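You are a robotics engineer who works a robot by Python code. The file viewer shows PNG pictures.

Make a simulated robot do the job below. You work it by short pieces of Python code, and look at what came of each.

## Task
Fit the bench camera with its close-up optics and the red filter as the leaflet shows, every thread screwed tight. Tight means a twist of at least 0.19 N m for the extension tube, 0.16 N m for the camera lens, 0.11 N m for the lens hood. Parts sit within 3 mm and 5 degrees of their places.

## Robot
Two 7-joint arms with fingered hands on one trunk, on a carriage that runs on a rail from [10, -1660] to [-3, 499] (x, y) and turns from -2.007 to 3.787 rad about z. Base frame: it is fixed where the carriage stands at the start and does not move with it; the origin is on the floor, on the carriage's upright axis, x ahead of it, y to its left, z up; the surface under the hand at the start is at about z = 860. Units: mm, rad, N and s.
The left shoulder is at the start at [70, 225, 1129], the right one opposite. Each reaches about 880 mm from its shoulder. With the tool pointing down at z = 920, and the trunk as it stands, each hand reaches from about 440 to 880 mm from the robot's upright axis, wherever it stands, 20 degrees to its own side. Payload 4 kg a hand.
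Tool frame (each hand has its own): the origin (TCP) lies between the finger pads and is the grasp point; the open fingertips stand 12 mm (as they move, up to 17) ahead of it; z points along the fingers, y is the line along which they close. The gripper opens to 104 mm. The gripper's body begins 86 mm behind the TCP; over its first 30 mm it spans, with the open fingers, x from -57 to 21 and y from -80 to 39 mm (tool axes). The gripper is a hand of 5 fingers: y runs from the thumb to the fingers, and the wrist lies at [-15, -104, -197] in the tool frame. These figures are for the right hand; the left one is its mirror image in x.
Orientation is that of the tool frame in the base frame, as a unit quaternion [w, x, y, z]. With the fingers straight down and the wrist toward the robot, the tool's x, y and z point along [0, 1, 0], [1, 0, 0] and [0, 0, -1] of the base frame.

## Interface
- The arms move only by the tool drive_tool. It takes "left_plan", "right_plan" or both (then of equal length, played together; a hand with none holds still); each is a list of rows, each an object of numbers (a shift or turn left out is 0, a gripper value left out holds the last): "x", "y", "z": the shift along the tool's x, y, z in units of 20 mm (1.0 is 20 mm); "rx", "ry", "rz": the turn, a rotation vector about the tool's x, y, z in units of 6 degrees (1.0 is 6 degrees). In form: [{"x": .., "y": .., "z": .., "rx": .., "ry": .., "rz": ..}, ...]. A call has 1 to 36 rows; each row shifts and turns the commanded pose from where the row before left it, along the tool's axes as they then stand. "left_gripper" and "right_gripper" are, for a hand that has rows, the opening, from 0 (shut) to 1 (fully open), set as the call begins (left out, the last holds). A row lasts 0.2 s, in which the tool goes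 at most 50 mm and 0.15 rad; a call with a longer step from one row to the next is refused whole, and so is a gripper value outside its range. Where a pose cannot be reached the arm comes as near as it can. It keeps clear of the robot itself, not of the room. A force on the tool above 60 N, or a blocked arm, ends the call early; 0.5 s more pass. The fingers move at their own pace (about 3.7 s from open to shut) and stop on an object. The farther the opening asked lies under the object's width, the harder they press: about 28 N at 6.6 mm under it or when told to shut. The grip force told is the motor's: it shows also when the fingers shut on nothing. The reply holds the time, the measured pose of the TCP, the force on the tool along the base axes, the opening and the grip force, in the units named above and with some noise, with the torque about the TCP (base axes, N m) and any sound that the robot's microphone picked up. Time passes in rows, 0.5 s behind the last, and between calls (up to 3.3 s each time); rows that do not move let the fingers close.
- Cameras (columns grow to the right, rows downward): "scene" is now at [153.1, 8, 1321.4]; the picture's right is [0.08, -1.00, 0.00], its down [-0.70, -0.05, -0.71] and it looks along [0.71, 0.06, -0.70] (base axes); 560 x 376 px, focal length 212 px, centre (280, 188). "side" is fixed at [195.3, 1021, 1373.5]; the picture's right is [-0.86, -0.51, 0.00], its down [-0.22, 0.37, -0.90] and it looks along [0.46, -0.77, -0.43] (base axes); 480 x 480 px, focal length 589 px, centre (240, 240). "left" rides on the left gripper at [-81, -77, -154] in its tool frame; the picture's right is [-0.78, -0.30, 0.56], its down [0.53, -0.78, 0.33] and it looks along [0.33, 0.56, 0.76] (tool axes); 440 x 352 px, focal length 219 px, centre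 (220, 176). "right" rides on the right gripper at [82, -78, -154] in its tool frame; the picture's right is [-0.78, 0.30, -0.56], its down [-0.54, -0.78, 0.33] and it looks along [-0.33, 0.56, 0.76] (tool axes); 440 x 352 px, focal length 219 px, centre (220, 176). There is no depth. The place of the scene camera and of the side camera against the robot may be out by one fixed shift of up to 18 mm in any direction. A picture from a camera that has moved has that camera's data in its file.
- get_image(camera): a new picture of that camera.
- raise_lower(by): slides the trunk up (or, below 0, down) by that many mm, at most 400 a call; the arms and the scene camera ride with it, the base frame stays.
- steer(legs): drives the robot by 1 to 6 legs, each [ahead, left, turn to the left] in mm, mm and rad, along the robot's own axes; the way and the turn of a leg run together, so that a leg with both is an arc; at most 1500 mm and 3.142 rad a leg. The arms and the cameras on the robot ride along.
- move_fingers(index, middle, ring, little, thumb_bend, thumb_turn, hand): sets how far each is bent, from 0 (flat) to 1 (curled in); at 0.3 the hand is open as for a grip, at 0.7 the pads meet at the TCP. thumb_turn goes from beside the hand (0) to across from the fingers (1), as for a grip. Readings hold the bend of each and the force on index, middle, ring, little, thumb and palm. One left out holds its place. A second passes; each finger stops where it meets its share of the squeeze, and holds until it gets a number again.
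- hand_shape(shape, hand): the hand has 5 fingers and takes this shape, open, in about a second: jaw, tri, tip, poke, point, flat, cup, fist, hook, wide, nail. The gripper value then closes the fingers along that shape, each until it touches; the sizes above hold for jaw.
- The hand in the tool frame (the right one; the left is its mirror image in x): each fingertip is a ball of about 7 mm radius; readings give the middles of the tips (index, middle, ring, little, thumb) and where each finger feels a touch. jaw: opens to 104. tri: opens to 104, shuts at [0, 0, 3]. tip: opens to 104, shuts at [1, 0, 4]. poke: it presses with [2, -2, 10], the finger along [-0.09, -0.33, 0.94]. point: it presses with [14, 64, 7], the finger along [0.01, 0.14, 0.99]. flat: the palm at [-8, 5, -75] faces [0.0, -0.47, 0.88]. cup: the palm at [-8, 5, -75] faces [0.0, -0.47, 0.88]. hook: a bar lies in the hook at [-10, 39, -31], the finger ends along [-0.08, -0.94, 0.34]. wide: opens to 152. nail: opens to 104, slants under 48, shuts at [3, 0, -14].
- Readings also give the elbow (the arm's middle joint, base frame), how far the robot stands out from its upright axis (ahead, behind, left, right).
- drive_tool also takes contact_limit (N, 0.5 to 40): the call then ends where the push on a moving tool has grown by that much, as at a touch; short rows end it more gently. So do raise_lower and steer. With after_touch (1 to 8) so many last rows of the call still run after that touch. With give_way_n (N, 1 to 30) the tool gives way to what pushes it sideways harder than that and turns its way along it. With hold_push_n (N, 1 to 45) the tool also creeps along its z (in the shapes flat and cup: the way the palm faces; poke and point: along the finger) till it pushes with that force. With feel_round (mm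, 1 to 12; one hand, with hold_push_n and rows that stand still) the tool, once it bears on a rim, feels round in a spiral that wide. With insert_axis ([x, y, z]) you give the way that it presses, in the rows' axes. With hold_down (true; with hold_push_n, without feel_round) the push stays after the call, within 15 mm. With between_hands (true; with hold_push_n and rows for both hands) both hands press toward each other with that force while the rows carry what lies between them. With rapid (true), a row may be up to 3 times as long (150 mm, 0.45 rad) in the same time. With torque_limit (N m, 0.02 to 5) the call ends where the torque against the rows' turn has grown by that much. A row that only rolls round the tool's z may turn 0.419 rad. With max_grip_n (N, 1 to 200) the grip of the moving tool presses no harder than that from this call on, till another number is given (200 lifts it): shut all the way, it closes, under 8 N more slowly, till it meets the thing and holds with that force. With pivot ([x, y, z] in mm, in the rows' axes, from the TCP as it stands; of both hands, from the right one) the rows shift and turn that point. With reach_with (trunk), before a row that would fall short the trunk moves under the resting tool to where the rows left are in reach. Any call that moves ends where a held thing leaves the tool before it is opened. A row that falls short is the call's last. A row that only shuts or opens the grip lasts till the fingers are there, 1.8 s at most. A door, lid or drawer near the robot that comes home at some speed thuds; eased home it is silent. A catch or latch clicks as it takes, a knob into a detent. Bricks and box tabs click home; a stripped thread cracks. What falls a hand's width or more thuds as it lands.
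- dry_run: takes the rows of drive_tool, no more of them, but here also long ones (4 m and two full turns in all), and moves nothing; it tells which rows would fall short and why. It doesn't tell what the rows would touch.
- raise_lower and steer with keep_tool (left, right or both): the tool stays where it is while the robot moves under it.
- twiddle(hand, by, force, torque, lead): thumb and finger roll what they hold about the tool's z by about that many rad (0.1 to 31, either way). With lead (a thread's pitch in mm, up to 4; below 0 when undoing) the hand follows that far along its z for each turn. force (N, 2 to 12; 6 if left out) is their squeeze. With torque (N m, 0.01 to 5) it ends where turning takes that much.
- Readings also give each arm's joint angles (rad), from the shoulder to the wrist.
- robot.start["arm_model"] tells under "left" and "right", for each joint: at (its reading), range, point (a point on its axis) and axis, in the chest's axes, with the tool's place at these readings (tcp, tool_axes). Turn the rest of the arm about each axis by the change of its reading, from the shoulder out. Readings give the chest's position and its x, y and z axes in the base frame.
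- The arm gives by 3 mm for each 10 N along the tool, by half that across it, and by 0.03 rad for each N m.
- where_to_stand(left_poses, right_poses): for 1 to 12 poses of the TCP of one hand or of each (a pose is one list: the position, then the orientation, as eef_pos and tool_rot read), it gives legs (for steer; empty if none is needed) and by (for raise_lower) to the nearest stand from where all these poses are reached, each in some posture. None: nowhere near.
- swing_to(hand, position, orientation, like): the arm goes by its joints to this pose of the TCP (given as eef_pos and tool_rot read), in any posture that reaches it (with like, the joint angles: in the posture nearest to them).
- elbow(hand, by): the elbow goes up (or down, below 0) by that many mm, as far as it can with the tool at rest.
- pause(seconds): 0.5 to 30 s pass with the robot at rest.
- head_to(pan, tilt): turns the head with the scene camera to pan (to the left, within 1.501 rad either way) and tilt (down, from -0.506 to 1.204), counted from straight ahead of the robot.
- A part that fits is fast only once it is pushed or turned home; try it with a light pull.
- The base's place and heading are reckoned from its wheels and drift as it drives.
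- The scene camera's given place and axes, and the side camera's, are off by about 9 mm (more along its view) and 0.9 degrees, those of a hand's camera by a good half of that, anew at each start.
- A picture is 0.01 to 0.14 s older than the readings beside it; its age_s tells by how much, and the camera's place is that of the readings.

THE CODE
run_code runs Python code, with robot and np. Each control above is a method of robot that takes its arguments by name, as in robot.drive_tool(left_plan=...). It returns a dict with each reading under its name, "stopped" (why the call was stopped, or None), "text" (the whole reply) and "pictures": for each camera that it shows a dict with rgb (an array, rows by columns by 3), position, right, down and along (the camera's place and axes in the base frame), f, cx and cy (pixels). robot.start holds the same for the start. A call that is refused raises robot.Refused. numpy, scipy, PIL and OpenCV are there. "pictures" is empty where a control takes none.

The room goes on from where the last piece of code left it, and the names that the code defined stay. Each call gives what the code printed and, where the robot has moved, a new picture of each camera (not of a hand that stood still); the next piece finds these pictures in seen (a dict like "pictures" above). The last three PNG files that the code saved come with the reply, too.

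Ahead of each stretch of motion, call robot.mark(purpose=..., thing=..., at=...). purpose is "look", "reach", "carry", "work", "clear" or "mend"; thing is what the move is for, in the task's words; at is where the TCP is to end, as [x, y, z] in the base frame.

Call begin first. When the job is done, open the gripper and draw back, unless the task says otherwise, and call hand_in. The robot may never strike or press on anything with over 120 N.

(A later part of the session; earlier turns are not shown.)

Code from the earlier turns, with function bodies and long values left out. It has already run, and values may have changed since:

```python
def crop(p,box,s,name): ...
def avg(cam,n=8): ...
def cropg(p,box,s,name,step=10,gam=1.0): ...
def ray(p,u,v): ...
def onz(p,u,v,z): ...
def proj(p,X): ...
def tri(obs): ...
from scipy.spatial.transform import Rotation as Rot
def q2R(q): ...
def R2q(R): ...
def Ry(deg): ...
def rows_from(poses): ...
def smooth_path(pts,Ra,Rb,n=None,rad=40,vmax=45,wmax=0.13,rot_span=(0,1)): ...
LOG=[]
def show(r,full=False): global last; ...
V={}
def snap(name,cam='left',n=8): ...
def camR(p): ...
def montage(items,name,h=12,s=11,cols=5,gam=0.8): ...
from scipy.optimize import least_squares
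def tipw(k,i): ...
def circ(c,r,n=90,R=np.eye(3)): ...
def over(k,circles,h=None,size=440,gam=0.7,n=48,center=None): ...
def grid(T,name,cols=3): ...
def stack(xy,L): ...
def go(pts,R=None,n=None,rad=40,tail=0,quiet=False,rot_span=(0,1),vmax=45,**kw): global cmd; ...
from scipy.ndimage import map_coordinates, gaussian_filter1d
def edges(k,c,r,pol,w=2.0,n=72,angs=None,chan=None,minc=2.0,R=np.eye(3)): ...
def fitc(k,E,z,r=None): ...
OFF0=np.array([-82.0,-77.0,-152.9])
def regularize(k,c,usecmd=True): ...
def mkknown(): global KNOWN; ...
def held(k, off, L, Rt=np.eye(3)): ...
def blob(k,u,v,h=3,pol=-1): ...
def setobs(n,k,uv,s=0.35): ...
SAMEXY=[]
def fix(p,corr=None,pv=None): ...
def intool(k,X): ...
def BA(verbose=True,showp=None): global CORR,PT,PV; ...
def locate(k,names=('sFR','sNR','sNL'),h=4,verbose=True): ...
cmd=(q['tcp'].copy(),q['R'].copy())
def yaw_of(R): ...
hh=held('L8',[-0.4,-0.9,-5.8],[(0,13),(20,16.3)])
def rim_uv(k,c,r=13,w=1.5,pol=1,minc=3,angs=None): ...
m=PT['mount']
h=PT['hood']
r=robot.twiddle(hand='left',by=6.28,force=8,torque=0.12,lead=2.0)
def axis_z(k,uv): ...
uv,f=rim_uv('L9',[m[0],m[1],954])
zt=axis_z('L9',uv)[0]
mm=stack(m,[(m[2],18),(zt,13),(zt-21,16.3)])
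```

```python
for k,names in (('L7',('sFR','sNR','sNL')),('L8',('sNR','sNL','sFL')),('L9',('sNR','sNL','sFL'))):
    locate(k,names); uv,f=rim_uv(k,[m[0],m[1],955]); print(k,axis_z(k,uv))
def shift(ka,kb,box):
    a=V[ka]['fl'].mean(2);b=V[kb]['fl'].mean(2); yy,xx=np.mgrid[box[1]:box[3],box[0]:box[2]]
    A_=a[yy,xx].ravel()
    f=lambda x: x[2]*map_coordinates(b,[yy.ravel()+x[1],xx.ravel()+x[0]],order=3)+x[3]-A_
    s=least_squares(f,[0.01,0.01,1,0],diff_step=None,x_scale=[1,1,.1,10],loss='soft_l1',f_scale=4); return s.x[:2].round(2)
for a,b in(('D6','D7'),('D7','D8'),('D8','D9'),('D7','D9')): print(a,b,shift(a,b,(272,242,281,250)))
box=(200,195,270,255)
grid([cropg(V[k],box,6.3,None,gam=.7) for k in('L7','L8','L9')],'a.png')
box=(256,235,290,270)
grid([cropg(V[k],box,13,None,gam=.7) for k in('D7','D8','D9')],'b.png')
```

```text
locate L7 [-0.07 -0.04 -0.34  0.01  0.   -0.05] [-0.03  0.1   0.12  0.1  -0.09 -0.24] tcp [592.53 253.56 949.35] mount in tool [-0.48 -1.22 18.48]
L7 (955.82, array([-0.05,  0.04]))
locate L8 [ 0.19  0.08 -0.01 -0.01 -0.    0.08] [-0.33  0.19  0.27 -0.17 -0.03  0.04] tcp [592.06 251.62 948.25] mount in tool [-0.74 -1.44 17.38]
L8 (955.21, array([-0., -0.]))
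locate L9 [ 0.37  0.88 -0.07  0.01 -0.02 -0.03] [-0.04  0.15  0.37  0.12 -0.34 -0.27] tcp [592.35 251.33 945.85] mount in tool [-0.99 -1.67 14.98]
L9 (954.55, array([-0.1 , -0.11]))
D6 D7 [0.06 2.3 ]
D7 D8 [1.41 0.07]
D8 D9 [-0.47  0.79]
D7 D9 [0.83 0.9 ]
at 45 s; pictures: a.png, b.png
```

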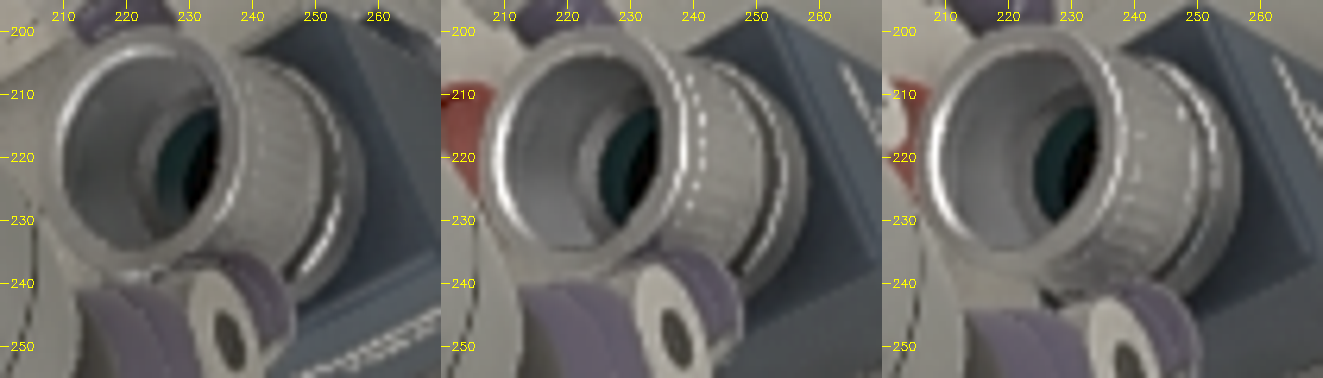

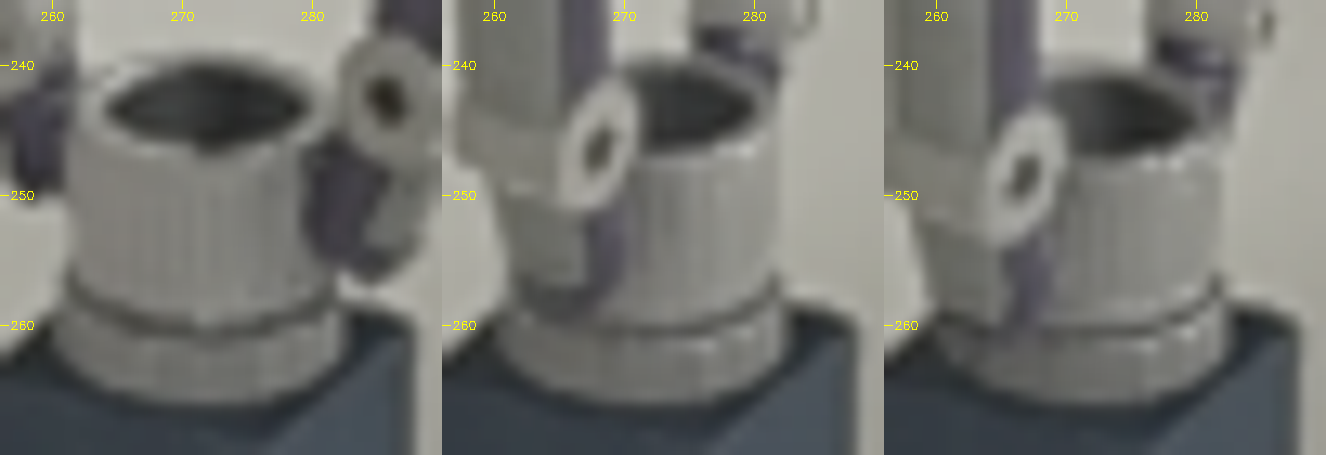

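```python
r=robot.drive_tool(left_plan=[dict(x=-0.5/20,y=-0.4/20,z=-2.5/20)]); 
r=robot.twiddle(hand='left',by=12.5,force=8,torque=0.12,lead=0.8); show(r); print(r['stopped'])
print('yaw',yaw_of(q2R(r['left_tool_rot'])))
p=snap('L10'); regularize('L10',cmd,False); snap('D10','side'); q=locate('L10',('sNR','sNL','sFL'))
uv,f=rim_uv('L10',[m[0],m[1],953.5]); print(f,axis_z('L10',uv)); zt=axis_z('L10',uv)[0]
print(shift('D9','D10',(272,242,281,250)))
grid([cropg(V['L10'],(200,190,270,260),9.43,None,gam=.7),cropg(V['D10'],(255,235,290,270),18.86,None,gam=.7)],'a.png',cols=2)
```

```text
clock: 76.0
left_eef_pos: [591.4, 251.9, 946.8]
left_tool_rot: [-0.001, 1.0, 0.003, -0.002]
left_contact_force: [0.3, 0.6, 0.5]
left_mean force: [-0.14, -0.41, -0.07]
left_torque: [0.04, 0.02, -0.01]
left_opening: 30.7
left_grasp_force: 0.1
left_bend: [0.57, 0.96, 0.97, 0.99, 0.61, 1.0]
left_finger forces: [0.1, 0.1, 0.0, 0.0, 0.0, 0.0]
left_fingertips: [[-6.2, 23.3, 4.7], [7.6, -3.9, -50.8], [23.8, -5.6, -59.3], [36.9, -7.5, -65.6], [7.2, -23.9, 2.8]]
left_joint angles: [1.232, 0.773, -0.927, 1.281, 1.803, -1.599, -1.089]
chest position: [0.6, -0.2, 1127.8]
fingers rolled: 9.163
strokes: 14
stopped: the twist at the wrist rose to the torque asked for
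the twist at the wrist rose to the torque asked for
yaw -89.65645656179056
L10 T [592.32 252.07 946.82] cam/read/cmd [[0.9, 0.2, 0.0], [-0.9, -0.2, -0.0]] [[0.05, 0.15, -89.7], [-0.08, 0.18, -89.48]]
locate L10 [-0.04 -0.17 -0.15  0.01 -0.01 -0.04] [ 0.01  0.12  0.24  0.1  -0.3  -0.29] tcp [592.28 251.9  946.67] mount in tool [-0.92 -1.1  15.8 ]
(array([590.95059132, 253.19946143, 953.5       ]), np.float64(12.662272382000772), np.float64(0.10843748821703691), 71) (952.97, array([-0.08, -0.09]))
[-0.28  0.93]
at 76 s; pictures: scene, side, a.png
```

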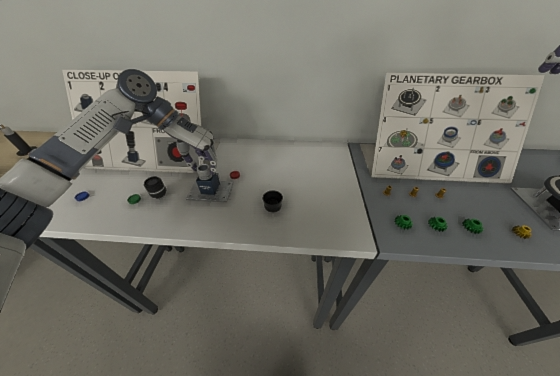

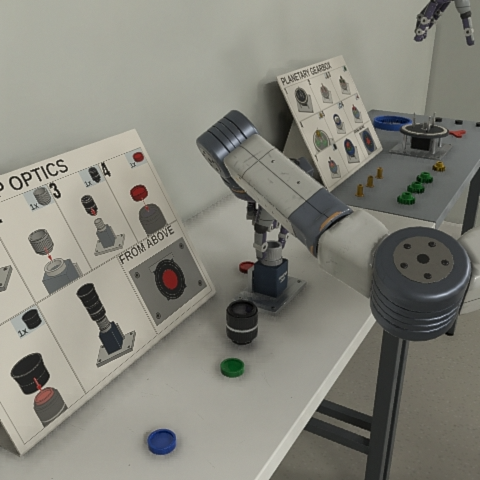

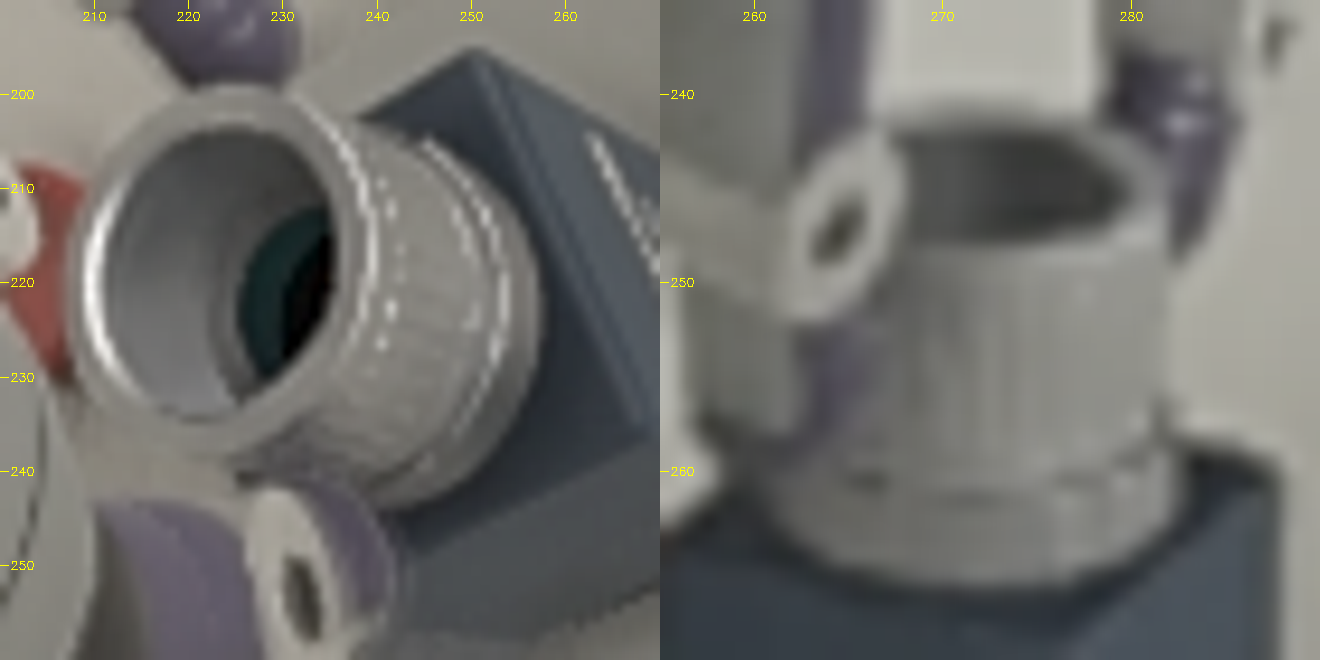

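```python
def brief(r,tag=''):
    global last; last=r; LOG.append(r)
    extra=[ln for ln in r['text'].split('\n') if not ln.startswith(('left','right','trunk','stands','chest','head','robot x','clock'))]
    print(tag,'t',r['clock'],'pos',r['left_eef_pos'],'yaw %.1f'%yaw_of(q2R(r['left_tool_rot'])),'F',r['left_contact_force'],'T',r['left_torque'],'open',r['left_opening'],'ff',r['left_finger forces'],'tips',r['left_fingertips'][0],r['left_fingertips'][4],extra)
r=robot.drive_tool(left_plan=[dict(x=0.0)]*3,left_gripper=0.0,max_grip_n=20); brief(r,'grip')
r=robot.drive_tool(left_plan=[dict(rz=1.25/6)]*20,torque_limit=0.25,pivot=[-0.8,-1.1,0]); brief(r,'turn')
r=robot.pause(seconds=0.5); brief(r,'hold'); print(r['text'])
```

```text
grip t 77.5 pos [593.7, 254.3, 945.5] yaw -89.3 F [2.9, 2.6, -0.2] T [-0.03, -0.02, 0.08] open 25.6 ff [17.1, 0.1, 0.1, 0.1, 20.2, 0.0] tips [-7.1, 19.8, 4.4] [0.3, -20.4, 3.4] []
turn t 82.0 pos [592.6, 253.2, 945.8] yaw -114.7 F [-2.8, 2.2, -0.3] T [-0.02, 0.01, 0.03] open 24.4 ff [18.4, 0.1, 0.0, 0.0, 21.3, 0.1] tips [-1.6, 18.6, 4.4] [-7.3, -19.7, 2.5] []
hold t 82.5 pos [590.7, 253.5, 945.5] yaw -114.8 F [-4.3, 4.1, 0.3] T [0.0, -0.01, 0.03] open 23.4 ff [18.7, 0.1, 0.1, 0.1, 21.9, 0.0] tips [0.4, 19.4, 4.6] [-6.2, -19.2, 3.2] []
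clock: 82.5
left_eef_pos: [590.7, 253.5, 945.5]
left_tool_rot: [-0.002, 0.977, -0.215, -0.001]
left_contact_force: [-4.3, 4.1, 0.3]
left_mean force: [-3.49, 3.97, -0.29]
left_torque: [0.0, -0.01, 0.03]
left_opening: 23.4
left_grasp_force: 20.1
left_shape: tip
left_bend: [0.6, 1.0, 1.0, 1.0, 0.61, 0.98]
left_finger forces: [18.7, 0.1, 0.1, 0.1, 21.9, 0.0]
left_fingertips: [[0.4, 19.4, 4.6], [9.3, -2.2, -58.7], [24.6, -4.0, -66.3], [36.7, -5.0, -71.1], [-6.2, -19.2, 3.2]]
left_touch: [[-0.2, 15.1, 4.0], -, -, -, [-4.9, -15.5, 3.4]]
left_joint angles: [1.306, 0.637, -0.96, 1.059, 1.822, -1.871, -1.51]
left_elbow: [344.1, 412.8, 1062.4]
right_eef_pos: [498.9, -370.9, 1218.2]
right_tool_rot: [0.002, 0.766, 0.643, 0.0]
right_contact_force: [0.2, -0.4, 0.7]
right_mean force: [0.14, 0.16, 0.2]
right_torque: [0.01, 0.01, 0.02]
right_opening: 103.5
right_grasp_force: 0.1
right_shape: jaw
right_bend: [0.3, 0.3, 0.3, 0.3, 0.3, 0.97]
right_finger forces: [0.1, 0.0, 0.0, 0.0, 0.1, 0.0]
right_fingertips: [[5.5, 57.9, 3.2], [-10.8, 58.2, 4.7], [-28.5, 59.1, 0.1], [-43.1, 57.3, -18.9], [0.2, -58.9, 1.3]]
right_joint angles: [1.958, 1.124, -1.138, 1.745, -1.735, 1.848, -2.436]
right_elbow: [218.1, -524.0, 1198.3]
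trunk travel left (down, up): [-624.0, 316.0]
robot x, y, heading: [-1.9, 1.3, -0.001]
stands out: [704.0, 228.0, 720.0, 1881.0]
chest position: [-0.4, 1.2, 1128.5]
chest axes: [[1.0, 0.0001, 0.0007], [-0.0001, 1.0, -0.0006], [-0.0007, 0.0006, 1.0]]
head pan, tilt: [0.077, 0.78]
at 83 s; pictures: scene, left, side
```

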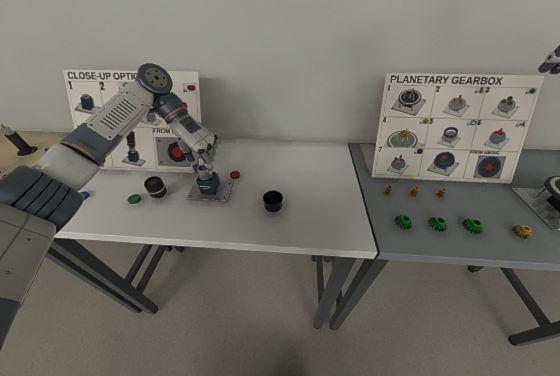

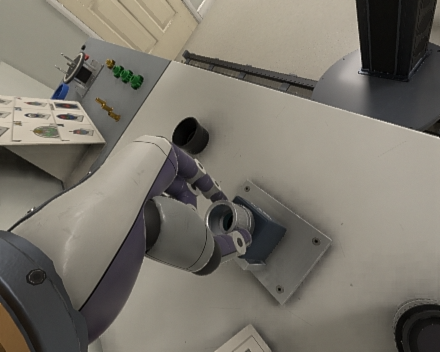

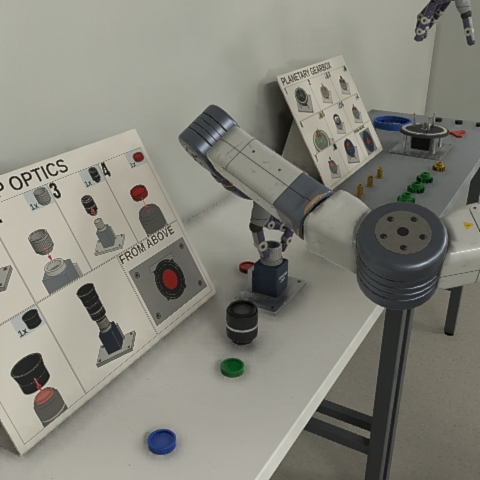

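```python
r=robot.drive_tool(left_plan=[dict(x=0.0)]*3+[dict(rz=-a/6) for a in (4,8.5,8.5,4)],left_gripper=0.37,max_grip_n=200,pivot=[-0.8,-1.1,0]); brief(r,'open')
p=snap('L11'); regularize('L11',cmd,False); q=locate('L11',('sNR','sNL','sFL'))
uv,f=rim_uv('L11',[m[0],m[1],953.0]); print(axis_z('L11',uv))
d=intool('L11',m)
if np.abs(d[:2]-[-0.4,-1.1]).max()<1.0:
    r=robot.twiddle(hand='left',by=2.0,force=12,torque=0.24,lead=1.0); brief(r,'tw')
```

```text
open t 85.5 pos [592.8, 251.3, 946.8] yaw -89.8 F [-0.1, -0.4, 0.0] T [0.03, 0.0, -0.01] open 38.5 ff [0.0, 0.0, 0.0, 0.1, 0.0, 0.0] tips [-0.2, 26.7, 3.2] [-1.3, -27.4, 2.8] []
L11 T [592.47 251.9  946.81] cam/read/cmd [[-0.3, 0.6, 0.0], [0.3, -0.6, -0.0]] [[-0.06, 0.02, -89.9], [0.1, -0.0, -89.59]]
locate L11 [-0.41 -0.33  0.21 -0.   -0.01 -0.02] [-0.04  0.07  0.3   0.09 -0.26 -0.22] tcp [592.06 251.57 947.02] mount in tool [-0.74 -1.45 16.15]
(953.36, array([0.1 , 0.11]))
tw t 102.5 pos [593.2, 251.6, 946.3] yaw -90.0 F [0.0, -0.7, -0.1] T [0.01, -0.04, 0.0] open 34.4 ff [0.0, 0.1, 0.0, 0.0, 0.0, 0.0] tips [0.0, 24.7, 4.2] [0.0, -25.5, 2.5] ['fingers rolled: 1.972', 'strokes: 7']
at 103 s; pictures: scene, left, side
```

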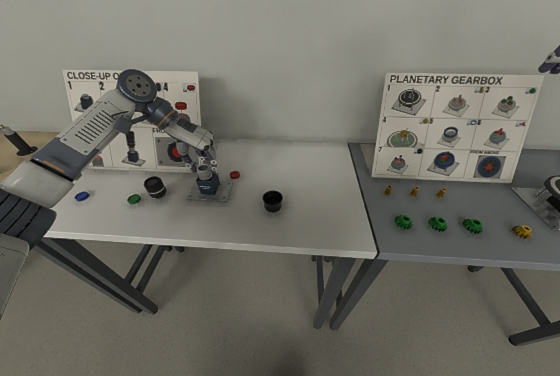

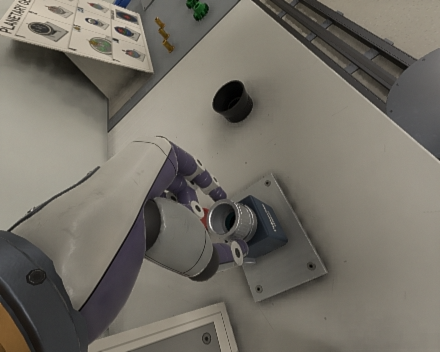

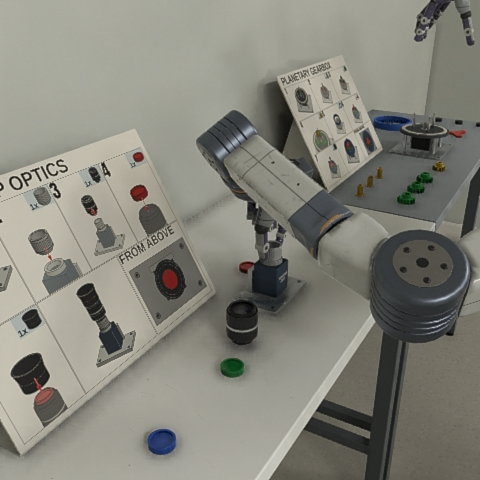

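```python
print(last['text'][-400:])
p=snap('L12',n=16); regularize('L12',cmd,False); snap('D12','side'); q=locate('L12',('sNR','sNL','sFL'))
uv,f=rim_uv('L12',[m[0],m[1],953.0]); print(axis_z('L12',uv))
print(shift('D10','D12',(272,243,280,250)))
box=(203,195,263,250)
grid([cropg(V[k],box,11,None,gam=.9) for k in('L9','L10','L11','L12')],'a.png',cols=2)
```

```text
right_joint angles: [1.958, 1.124, -1.138, 1.745, -1.735, 1.848, -2.436]
right_elbow: [218.1, -524.0, 1198.3]
trunk travel left (down, up): [-624.0, 316.0]
robot x, y, heading: [-1.9, 1.3, -0.001]
stands out: [657.0, 228.0, 720.0, 1881.0]
chest position: [0.1, 0.1, 1128.5]
chest axes: [[1.0, 0.0, 0.0], [0.0, 1.0, 0.0], [0.0, 0.0, 1.0]]
head pan, tilt: [0.077, 0.78]
fingers rolled: 1.972
strokes: 7
L12 T [593.48 251.53 946.27] cam/read/cmd [[0.3, -0.1, -0.0], [-0.3, 0.1, 0.0]] [[-0.0, -0.0, -89.84], [-0.09, -0.0, -89.82]]
locate L12 [-1.14  0.36  0.14  0.   -0.   -0.02] [-0.04  0.05  0.38  0.11 -0.25 -0.21] tcp [592.34 251.89 946.41] mount in tool [-1.01 -1.14 15.54]
(952.94, array([0.05, 0.05]))
[ 0.22 -0.01]
at 103 s; pictures: a.png
```

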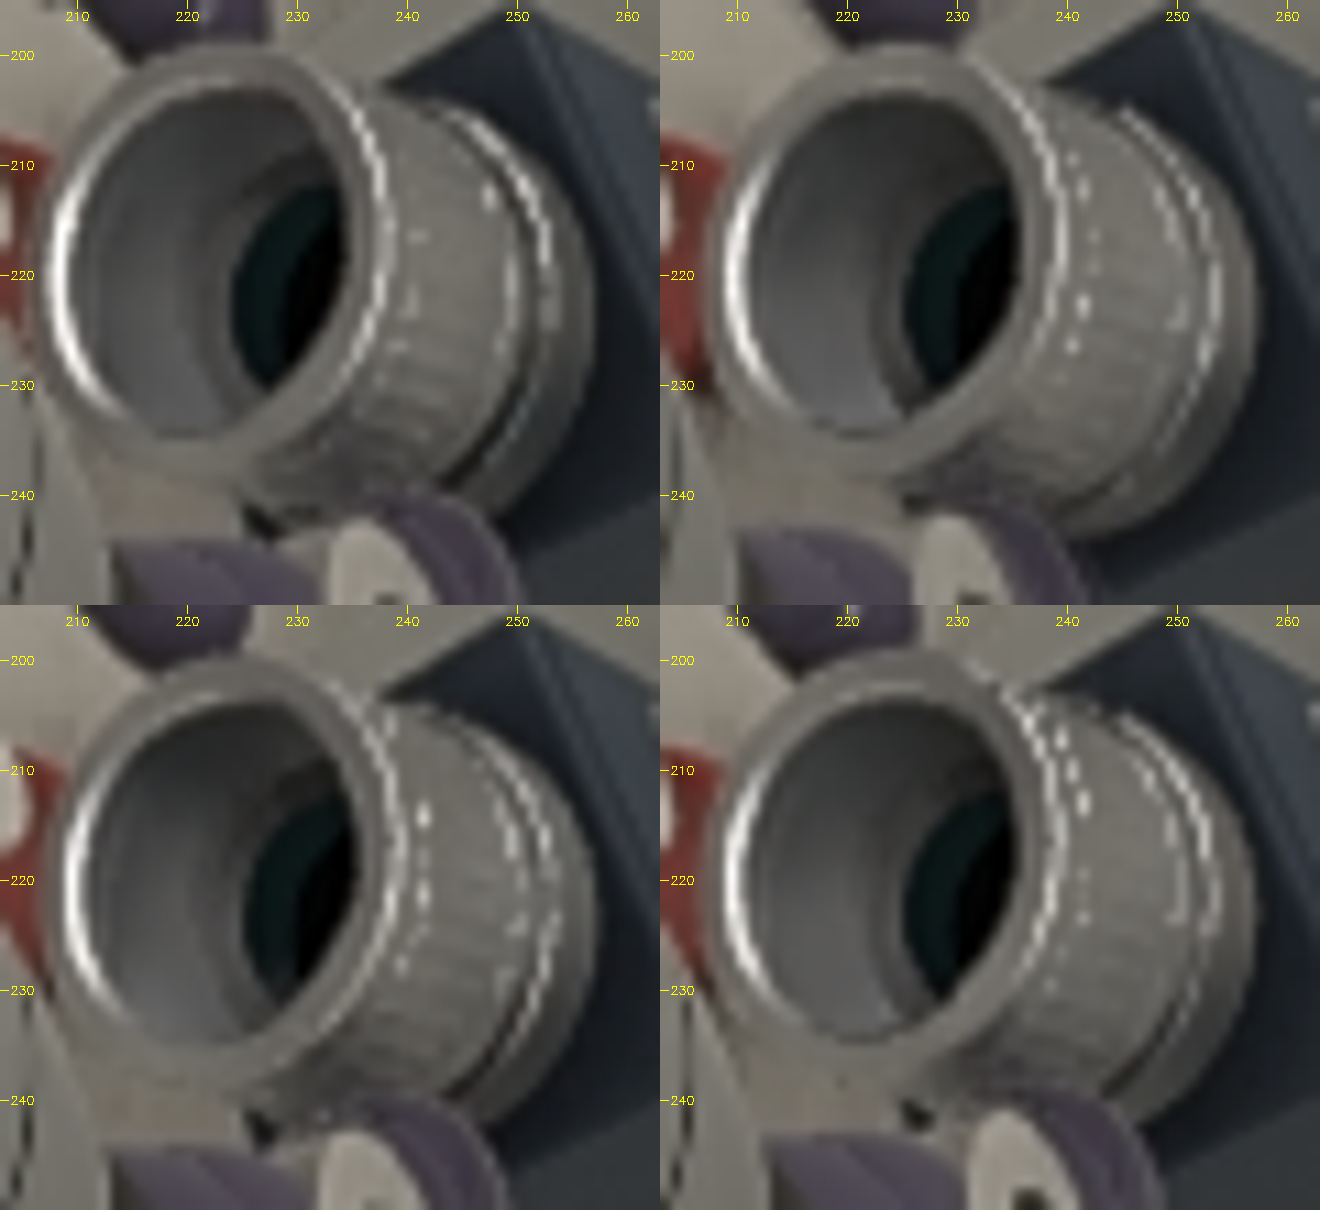

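```python
def arc(pose,pivot_tool,rotvec_base,n,shift=(0,0,0),ease=True):
    p0,Ra=pose; pv=p0+Ra@np.array(pivot_tool,float); out=[]
    us=(1-np.cos(np.linspace(0,np.pi,n+1)))/2 if ease else np.linspace(0,1,n+1)
    for u in us:
        Rn=Rot.from_rotvec(np.array(rotvec_base)*u).as_matrix()@Ra
        out.append((pv+np.array(shift)*u-Rn@np.array(pivot_tool,float),Rn))
    return out
q=fix(V['L12']); cmd=(q['tcp'].copy(),q['R'].copy())
pvt=np.array([0,-1.2,3.5]); tgt=np.array([m[0],m[1],943.0])
P1=arc(cmd,pvt,np.radians([0,-52,0]),10,shift=tgt-(cmd[0]+cmd[1]@pvt))
print(P1[-1][0],P1[-1][1].round(2),'cam',P1[-1][0]+P1[-1][1]@OFF0,'wrist',P1[-1][0]+P1[-1][1]@[15,-104,-197])
P2=arc(P1[-1],pvt,np.radians([0,0,-35]),5)
print('cam',P2[-1][0]+P2[-1][1]@OFF0,'wrist',P2[-1][0]+P2[-1][1]@[15,-104,-197])
r=robot.dry_run(left_plan=rows_from(P1)+rows_from(P2)); print(r['text'])
print('table edge',onz(fix(V['S0']),150,242,860),onz(fix(V['S0']),300,250,860))
```

```text
[588.55192907 251.83200681 945.15797304] [[ 0.62  0.    0.79]
 [-0.   -1.    0.  ]
 [ 0.79 -0.   -0.62]] cam [417.62002669 328.79644866 974.99368051] wrist [ 442.74112736  355.71465734 1078.56563783]
cam [492.48649265 414.71751104 974.99368051] wrist [ 528.50414383  422.35874531 1078.56563783]
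every row is in reach
left fingertips at the last pose, as now bent (base frame): [[576.0, 231.0, 942.0], [561.0, 276.0, 982.0], [566.0, 276.0, 1001.0], [568.0, 276.0, 1013.0], [605.0, 274.0, 943.0]]
table edge [410.79031689 348.07092669 860.        ] [418.37289371 -18.35468482 860.        ]
at 103 s; pictures: scene, side
```

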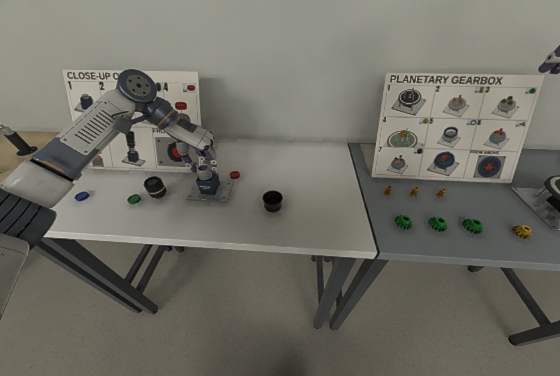

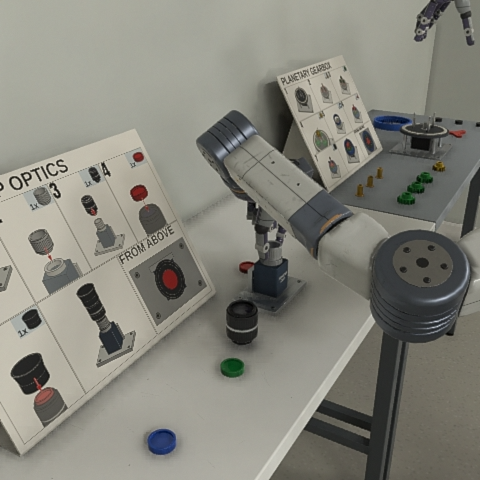

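```python
rv=(Rot.from_euler('z',12,degrees=True)*Rot.from_euler('y',-52,degrees=True)).as_rotvec()
P1=arc(cmd,pvt,rv,12,shift=tgt-(cmd[0]+cmd[1]@pvt))
robot.mark(purpose='work',thing='extension tube',at=P1[-1][0].round(1).tolist())
r=robot.drive_tool(left_plan=rows_from(P1),left_gripper=0.44); cmd=P1[-1]; brief(r); print(cmd[0],r['left_joint angles'],r['left_elbow'])
p=snap('L13'); regularize('L13',cmd); snap('D13','side')
for n in('sNR','sNL','sFL'):
    uv=proj(fix(V['L13']),PT[n])[0]; b=blob('L13',*uv,h=4); print(n,uv.round(1),b)
q=locate('L13',('sNR','sNL','sFL'))
print('pinch point',q['tcp']+q['R']@pvt,tgt)
mm=stack(m,[(m[2],18),(953,13),(931,16.3)])
grid([over('L13',mm,size=660,h=45),over('D13',mm,size=660,h=25)],'a.png',cols=2)
```

```text
t 105.5 pos [587.2, 251.3, 944.6] yaw -78.0 F [-0.7, 0.1, 0.2] T [-0.01, -0.03, -0.01] open 44.5 ff [0.0, 0.1, 0.1, 0.1, 0.1, 0.0] tips [-0.2, 30.3, 4.1] [0.1, -30.6, 3.1] []
[588.86202093 251.28553161 945.15797304] [0.78, 1.164, -0.803, 2.075, 1.023, -0.7, -0.784] [184.1, 534.6, 1033.8]
L13 T [587.93 251.09 944.8 ] cam/read/cmd [[-0.2, -0.4, -0.2], [-0.7, 0.2, -0.2], [0.9, 0.2, 0.4]] [[0.21, -0.12, -0.02], [-0.01, -0.09, 0.01]]
sNR [292.7 140.4] (293.27, 138.99)
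sNL [348.2 251.7] (348.2, 250.54)
sFL [309.8 258.1] (310.38, 257.34)
locate L13 [ 0.72  0.75  0.33 -0.04 -0.03  0.  ] [-0.16  0.2   0.46 -0.02 -0.26 -0.12] tcp [588.65 251.84 945.13] mount in tool [-9.49 -0.6  11.01]
pinch point [591.10066066 253.59066128 942.97468668] [591.3066571  253.03393269 943.        ]
at 105 s; pictures: scene, left, side, a.png
```

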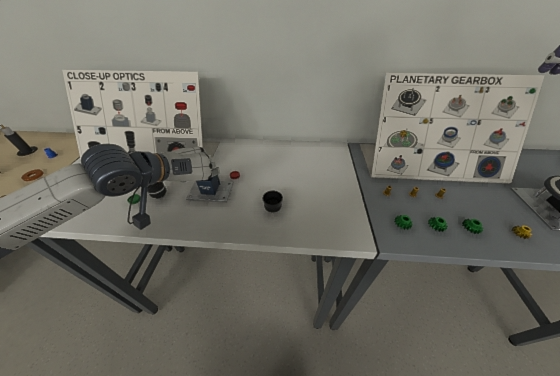

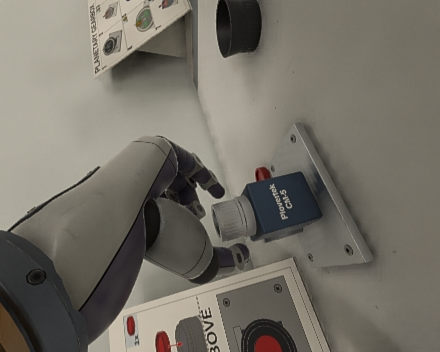

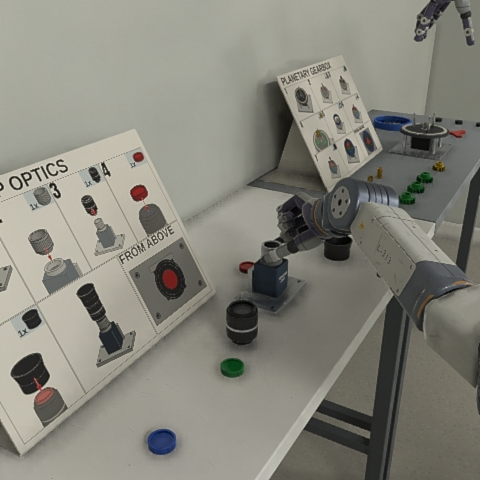

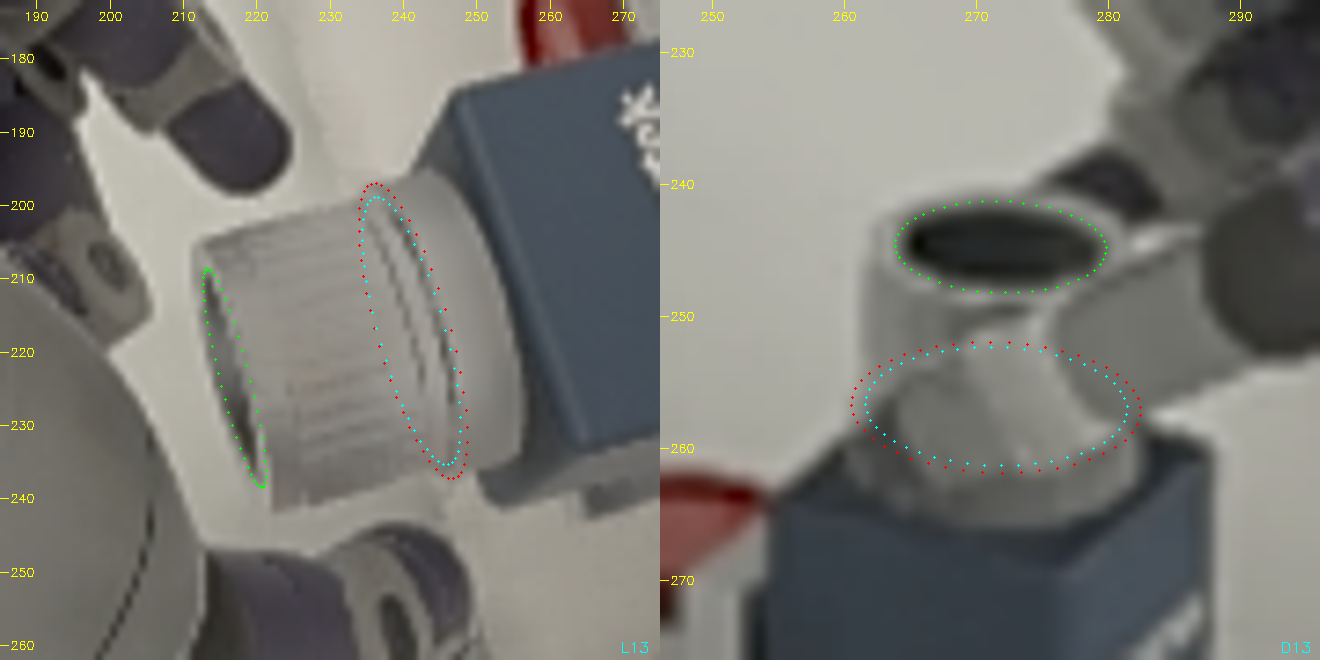

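```python
def axis_torque(r):
    F=np.array(r.get('left_mean force',r['left_contact_force'])); d=(np.array(r['left_eef_pos'])-PT['mount'])/1000
    return round(float(r['left_torque'][2]+d[0]*F[1]-d[1]*F[0]),3)
r=robot.drive_tool(left_plan=[dict(x=0.0)]*3,left_gripper=0.0,max_grip_n=22); brief(r,'grip'); print(r.get('left_touch'),axis_torque(r))
P2=arc(cmd,pvt,np.radians([0,0,-14]),16,ease=False)
r=robot.drive_tool(left_plan=rows_from(P2),torque_limit=0.25); brief(r,'turn'); print(r.get('left_touch'),axis_torque(r))
```

```text
grip t 107.4 pos [586.1, 250.7, 947.4] yaw -78.0 F [-6.6, 1.7, 4.0] T [-0.34, 0.13, -0.08] open 29.3 ff [23.4, 0.0, 0.1, 0.0, 19.2, 0.0] tips [-14.8, 15.2, 3.5] [-2.3, -22.2, 3.9] []
[[-17.4, 11.1, 7.6], None, None, None, [-0.8, -18.2, 4.0]] -0.084
turn t 113.2 pos [581.7, 252.3, 945.1] yaw -91.7 F [-13.8, 3.4, -0.3] T [0.11, 0.09, 0.12] open 26.2 ff [14.4, 0.1, 0.0, 0.0, 20.0, 0.0] tips [-1.0, 18.4, 2.3] [-6.6, -19.0, 2.3] []
[[-0.3, 14.7, 4.1], None, None, None, [-5.1, -15.1, 4.6]] 0.077
at 113 s; pictures: scene, left, side
```

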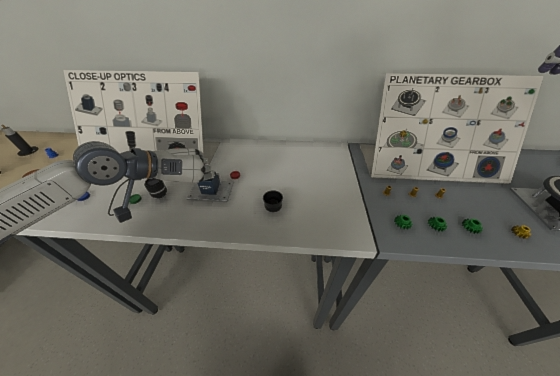

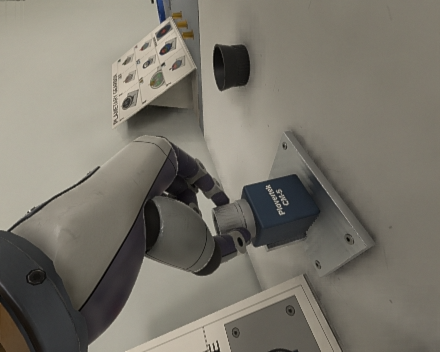

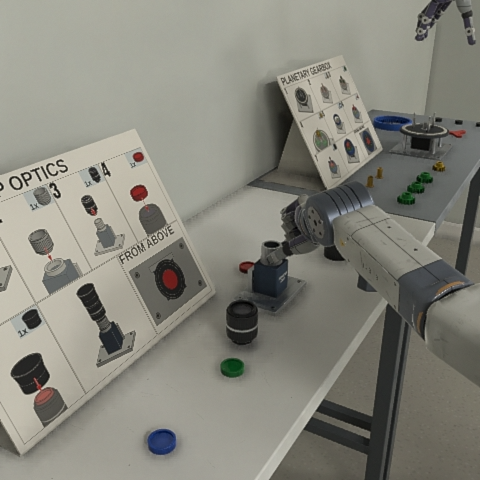

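```python
cmd=P2[-1]
r=robot.hand_shape(shape='tri',hand='left'); brief(r,'tri'); print(r['left_fingertips'])
pvt=np.array([-1.2,-1.2,1.9]); tgt=np.array([m[0],m[1],945.0])
P1=arc(cmd,pvt,np.radians([0,0,17]),6,shift=tgt-(cmd[0]+cmd[1]@pvt))
r=robot.drive_tool(left_plan=rows_from(P1)+[dict(x=0.0)]*2,left_gripper=0.40,max_grip_n=200); cmd=P1[-1]; brief(r); print(r['left_fingertips'],cmd[0])
p=snap('L14'); regularize('L14',cmd); snap('D14','side')
q=locate('L14',('sNR','sNL','sFL'))
print('pinch point',q['tcp']+q['R']@pvt,tgt)
def tipsrel(q,r,key='left_fingertips'):
    f=q['R'][:,2]*[1,1,0]
    if np.linalg.norm(f)<0.2: f=q['R'][:,0]*[1,1,0]
    f/=np.linalg.norm(f); s=np.cross([0,0,1],f)
    for i,t_ in enumerate(r.get(key) or []):
        if t_ is None: continue
        X=q['tcp']+q['R']@np.array(t_); d=X-PT['mount']; print('  ',key,i,'fwd %.1f side %.1f r %.1f z %.1f'%(d@f,d@s,np.hypot(*d[:2]),X[2]))
tipsrel(q,r)
grid([over('L14',mm,size=660,h=45),over('D14',mm,size=660,h=25)],'a.png',cols=2)
```

```text
tri t 114.1 pos [584.7, 263.6, 950.9] yaw -91.2 F [-8.5, 20.4, 9.3] T [-0.29, -0.1, -0.02] open 79.5 ff [0.0, 23.8, 0.1, 0.1, 0.0, 0.0] tips [-7.5, 57.0, 3.1] [0.0, -56.2, 2.8] []
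[[-7.5, 57.0, 3.1], [10.2, 19.3, 0.7], [25.1, -7.5, -59.5], [35.8, -6.7, -64.2], [0.0, -56.2, 2.8]]
 t 116.2 pos [583.2, 258.2, 951.9] yaw -74.7 F [-18.0, 17.0, 7.2] T [-0.14, -0.06, -0.11] open 39.1 ff [0.7, 29.6, 0.1, 0.0, 0.0, 0.0] tips [-8.8, 28.6, 3.6] [-0.4, -29.1, 2.7] []
[[-8.8, 28.6, 3.6], [9.3, 16.1, 0.6], [24.9, -6.8, -55.7], [35.4, -8.1, -61.7], [-0.4, -29.1, 2.7]] [590.88824837 251.67767024 947.11553452]
L14 T [585.91 255.74 950.  ] cam/read/cmd [[-2.3, 1.6, 1.0], [-2.7, 2.5, 1.9], [5.0, -4.1, -2.9]] [[0.08, -0.5, 0.37], [-0.0, -0.65, 0.31]]
locate L14 [-0.48  2.72  1.47 -0.01 -0.03  0.02] [-0.1   0.03  0.29 -0.08 -0.26  0.14] tcp [585.43 258.46 951.47] mount in tool [-13.71   6.77  15.95]
pinch point [585.85810912 259.81996039 949.36205391] [591.3066571  253.03393269 945.        ]
   left_fingertips 0 fwd -6.8 side -21.8 r 22.9 z 942.3
   left_fingertips 1 fwd 1.9 side -9.3 r 9.5 z 958.5
   left_fingertips 2 fwd -33.1 side 13.6 r 35.8 z 1005.2
   left_fingertips 3 fwd -31.4 side 14.9 r 34.8 z 1017.2
   left_fingertips 4 fwd -2.4 side 35.9 r 36.0 z 949.5
at 116 s; pictures: scene, left, side, a.png
```

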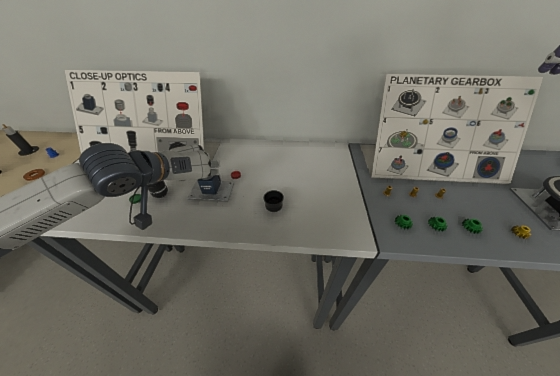

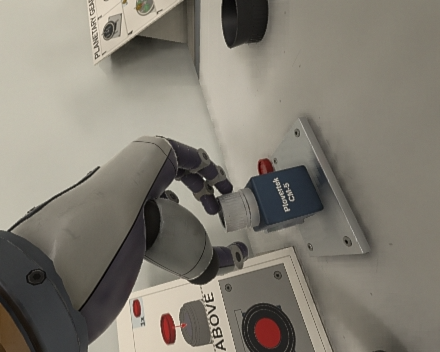

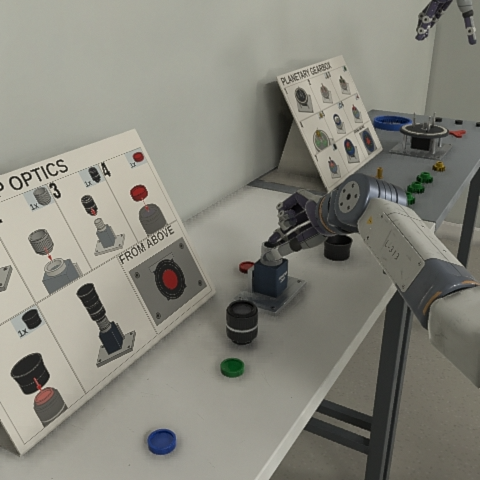

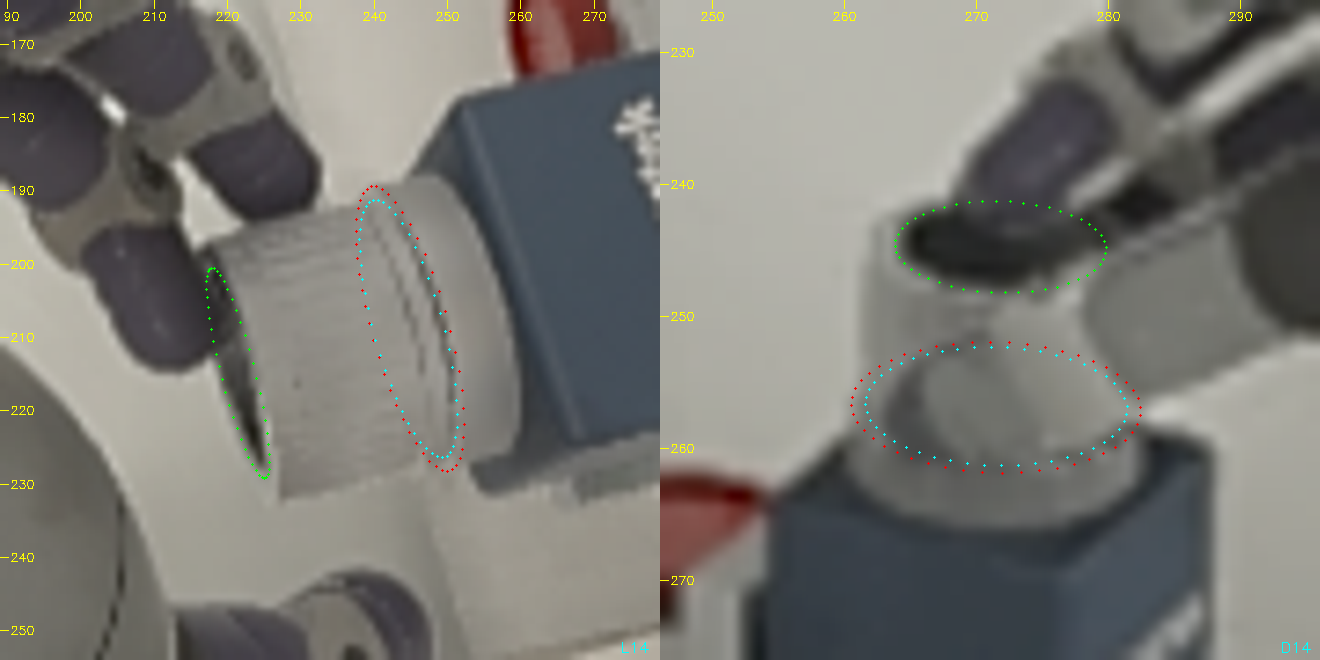

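```python
robot.mark(purpose='mend',thing='extension tube',at=[590.0,252.0,946.0])
side=-cmd[1][:,1]; fwd=np.cross(side,[0,0,1])
r=go([cmd[0]+side*5-fwd*3+[0,0,4],cmd[0]+side*5-fwd*3+[0,0,11]],n=5,rad=3,left_gripper=0.40)
print(r.get('left_touch'))
```

```text
clock: 117.7
left_eef_pos: [581.2, 264.5, 953.3]
left_tool_rot: [-0.062, 0.892, 0.121, 0.432]
left_contact_force: [-14.2, 14.6, -4.5]
left_torque: [0.08, 0.07, -0.03]
left_opening: 41.2
left_grasp_force: 0.0
left_bend: [0.51, 0.61, 0.95, 0.96, 0.54, 1.0]
left_finger forces: [5.4, 25.1, 0.0, 0.0, 0.0, 0.0]
left_fingertips: [[-9.8, 31.2, 3.6], [7.6, 21.0, 2.2], [24.9, -6.8, -55.7], [35.4, -8.1, -61.7], [-0.4, -29.1, 2.7]]
left_touch: [[-7.4, 26.8, 5.5], [3.9, 26.2, 6.3], -, -, -]
left_joint angles: [0.805, 1.185, -0.808, 2.108, 0.963, -0.75, -0.677]
left joints allow a turn about the tool's z of: [3.665, -2.269]
chest position: [-2.4, 2.8, 1128.9]
stopped None cmd [586.7 255.7 958.1] err [-5.5  8.8 -4.8]
[[-7.4, 26.8, 5.5], [3.9, 26.2, 6.3], None, None, None]
at 118 s; pictures: scene, left, side
```

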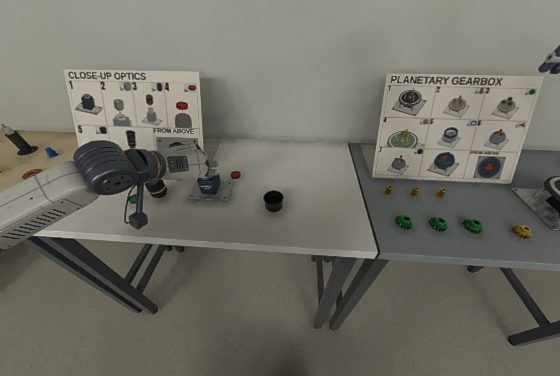

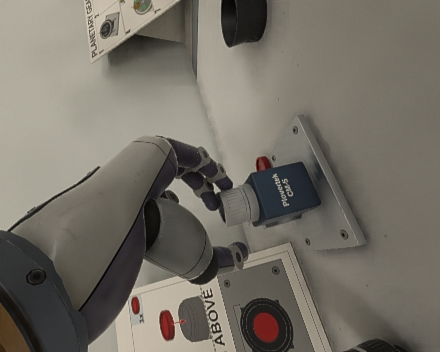

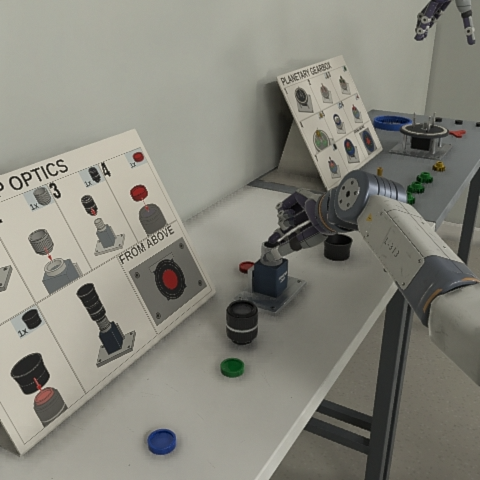

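```python
r=robot.move_fingers(middle=0.68,hand='left'); brief(r); print(r['left_fingertips'],r.get('left_touch'),r['left_bend'],cmd[0])
p=snap('L15'); regularize('L15',cmd,False); snap('D15','side')
q=locate('L15',('sNR','sNL','sFL')); tipsrel(q,r)
grid([over('L15',mm,size=660,h=45),over('D15',mm,size=660,h=25)],'a.png',cols=2)
```

```text
t 118.8 pos [587.6, 253.8, 958.4] yaw -74.9 F [0.2, -1.6, 0.2] T [0.02, -0.02, -0.02] open 37.8 ff [2.0, 0.0, 0.0, 0.1, 0.0, 0.0] tips [-7.9, 23.1, 3.4] [-0.4, -29.1, 2.7] []
[[-7.9, 23.1, 3.4], [11.9, 13.0, 3.3], [24.9, -6.8, -55.7], [35.4, -8.1, -61.7], [-0.4, -29.1, 2.7]] [[-7.1, 17.5, 3.7], None, None, None, None] [0.58, 0.66, 0.95, 0.96, 0.55, 1.0] [586.69610361 255.73055812 958.11956528]
L15 T [586.95 253.83 958.42] cam/read/cmd [[-0.7, 0.0, 0.0], [0.7, -0.0, -0.0]] [[0.14, -0.04, 0.08], [0.02, -0.03, 0.11]]
locate L15 [-0.31  0.3   0.21 -0.01 -0.02 -0.04] [-0.05  0.06  0.29  0.17 -0.35 -0.48] tcp [586.64 254.13 958.62] mount in tool [-19.26   2.32  20.42]
   left_fingertips 0 fwd -6.4 side -20.8 r 21.8 z 950.3
   left_fingertips 1 fwd 5.7 side -10.7 r 12.2 z 965.9
   left_fingertips 2 fwd -32.8 side 9.0 r 34.0 z 1012.6
   left_fingertips 3 fwd -31.0 side 10.3 r 32.7 z 1024.5
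   left_fingertips 4 fwd -2.3 side 31.4 r 31.5 z 956.7
at 119 s; pictures: scene, right, left, side, a.png
```

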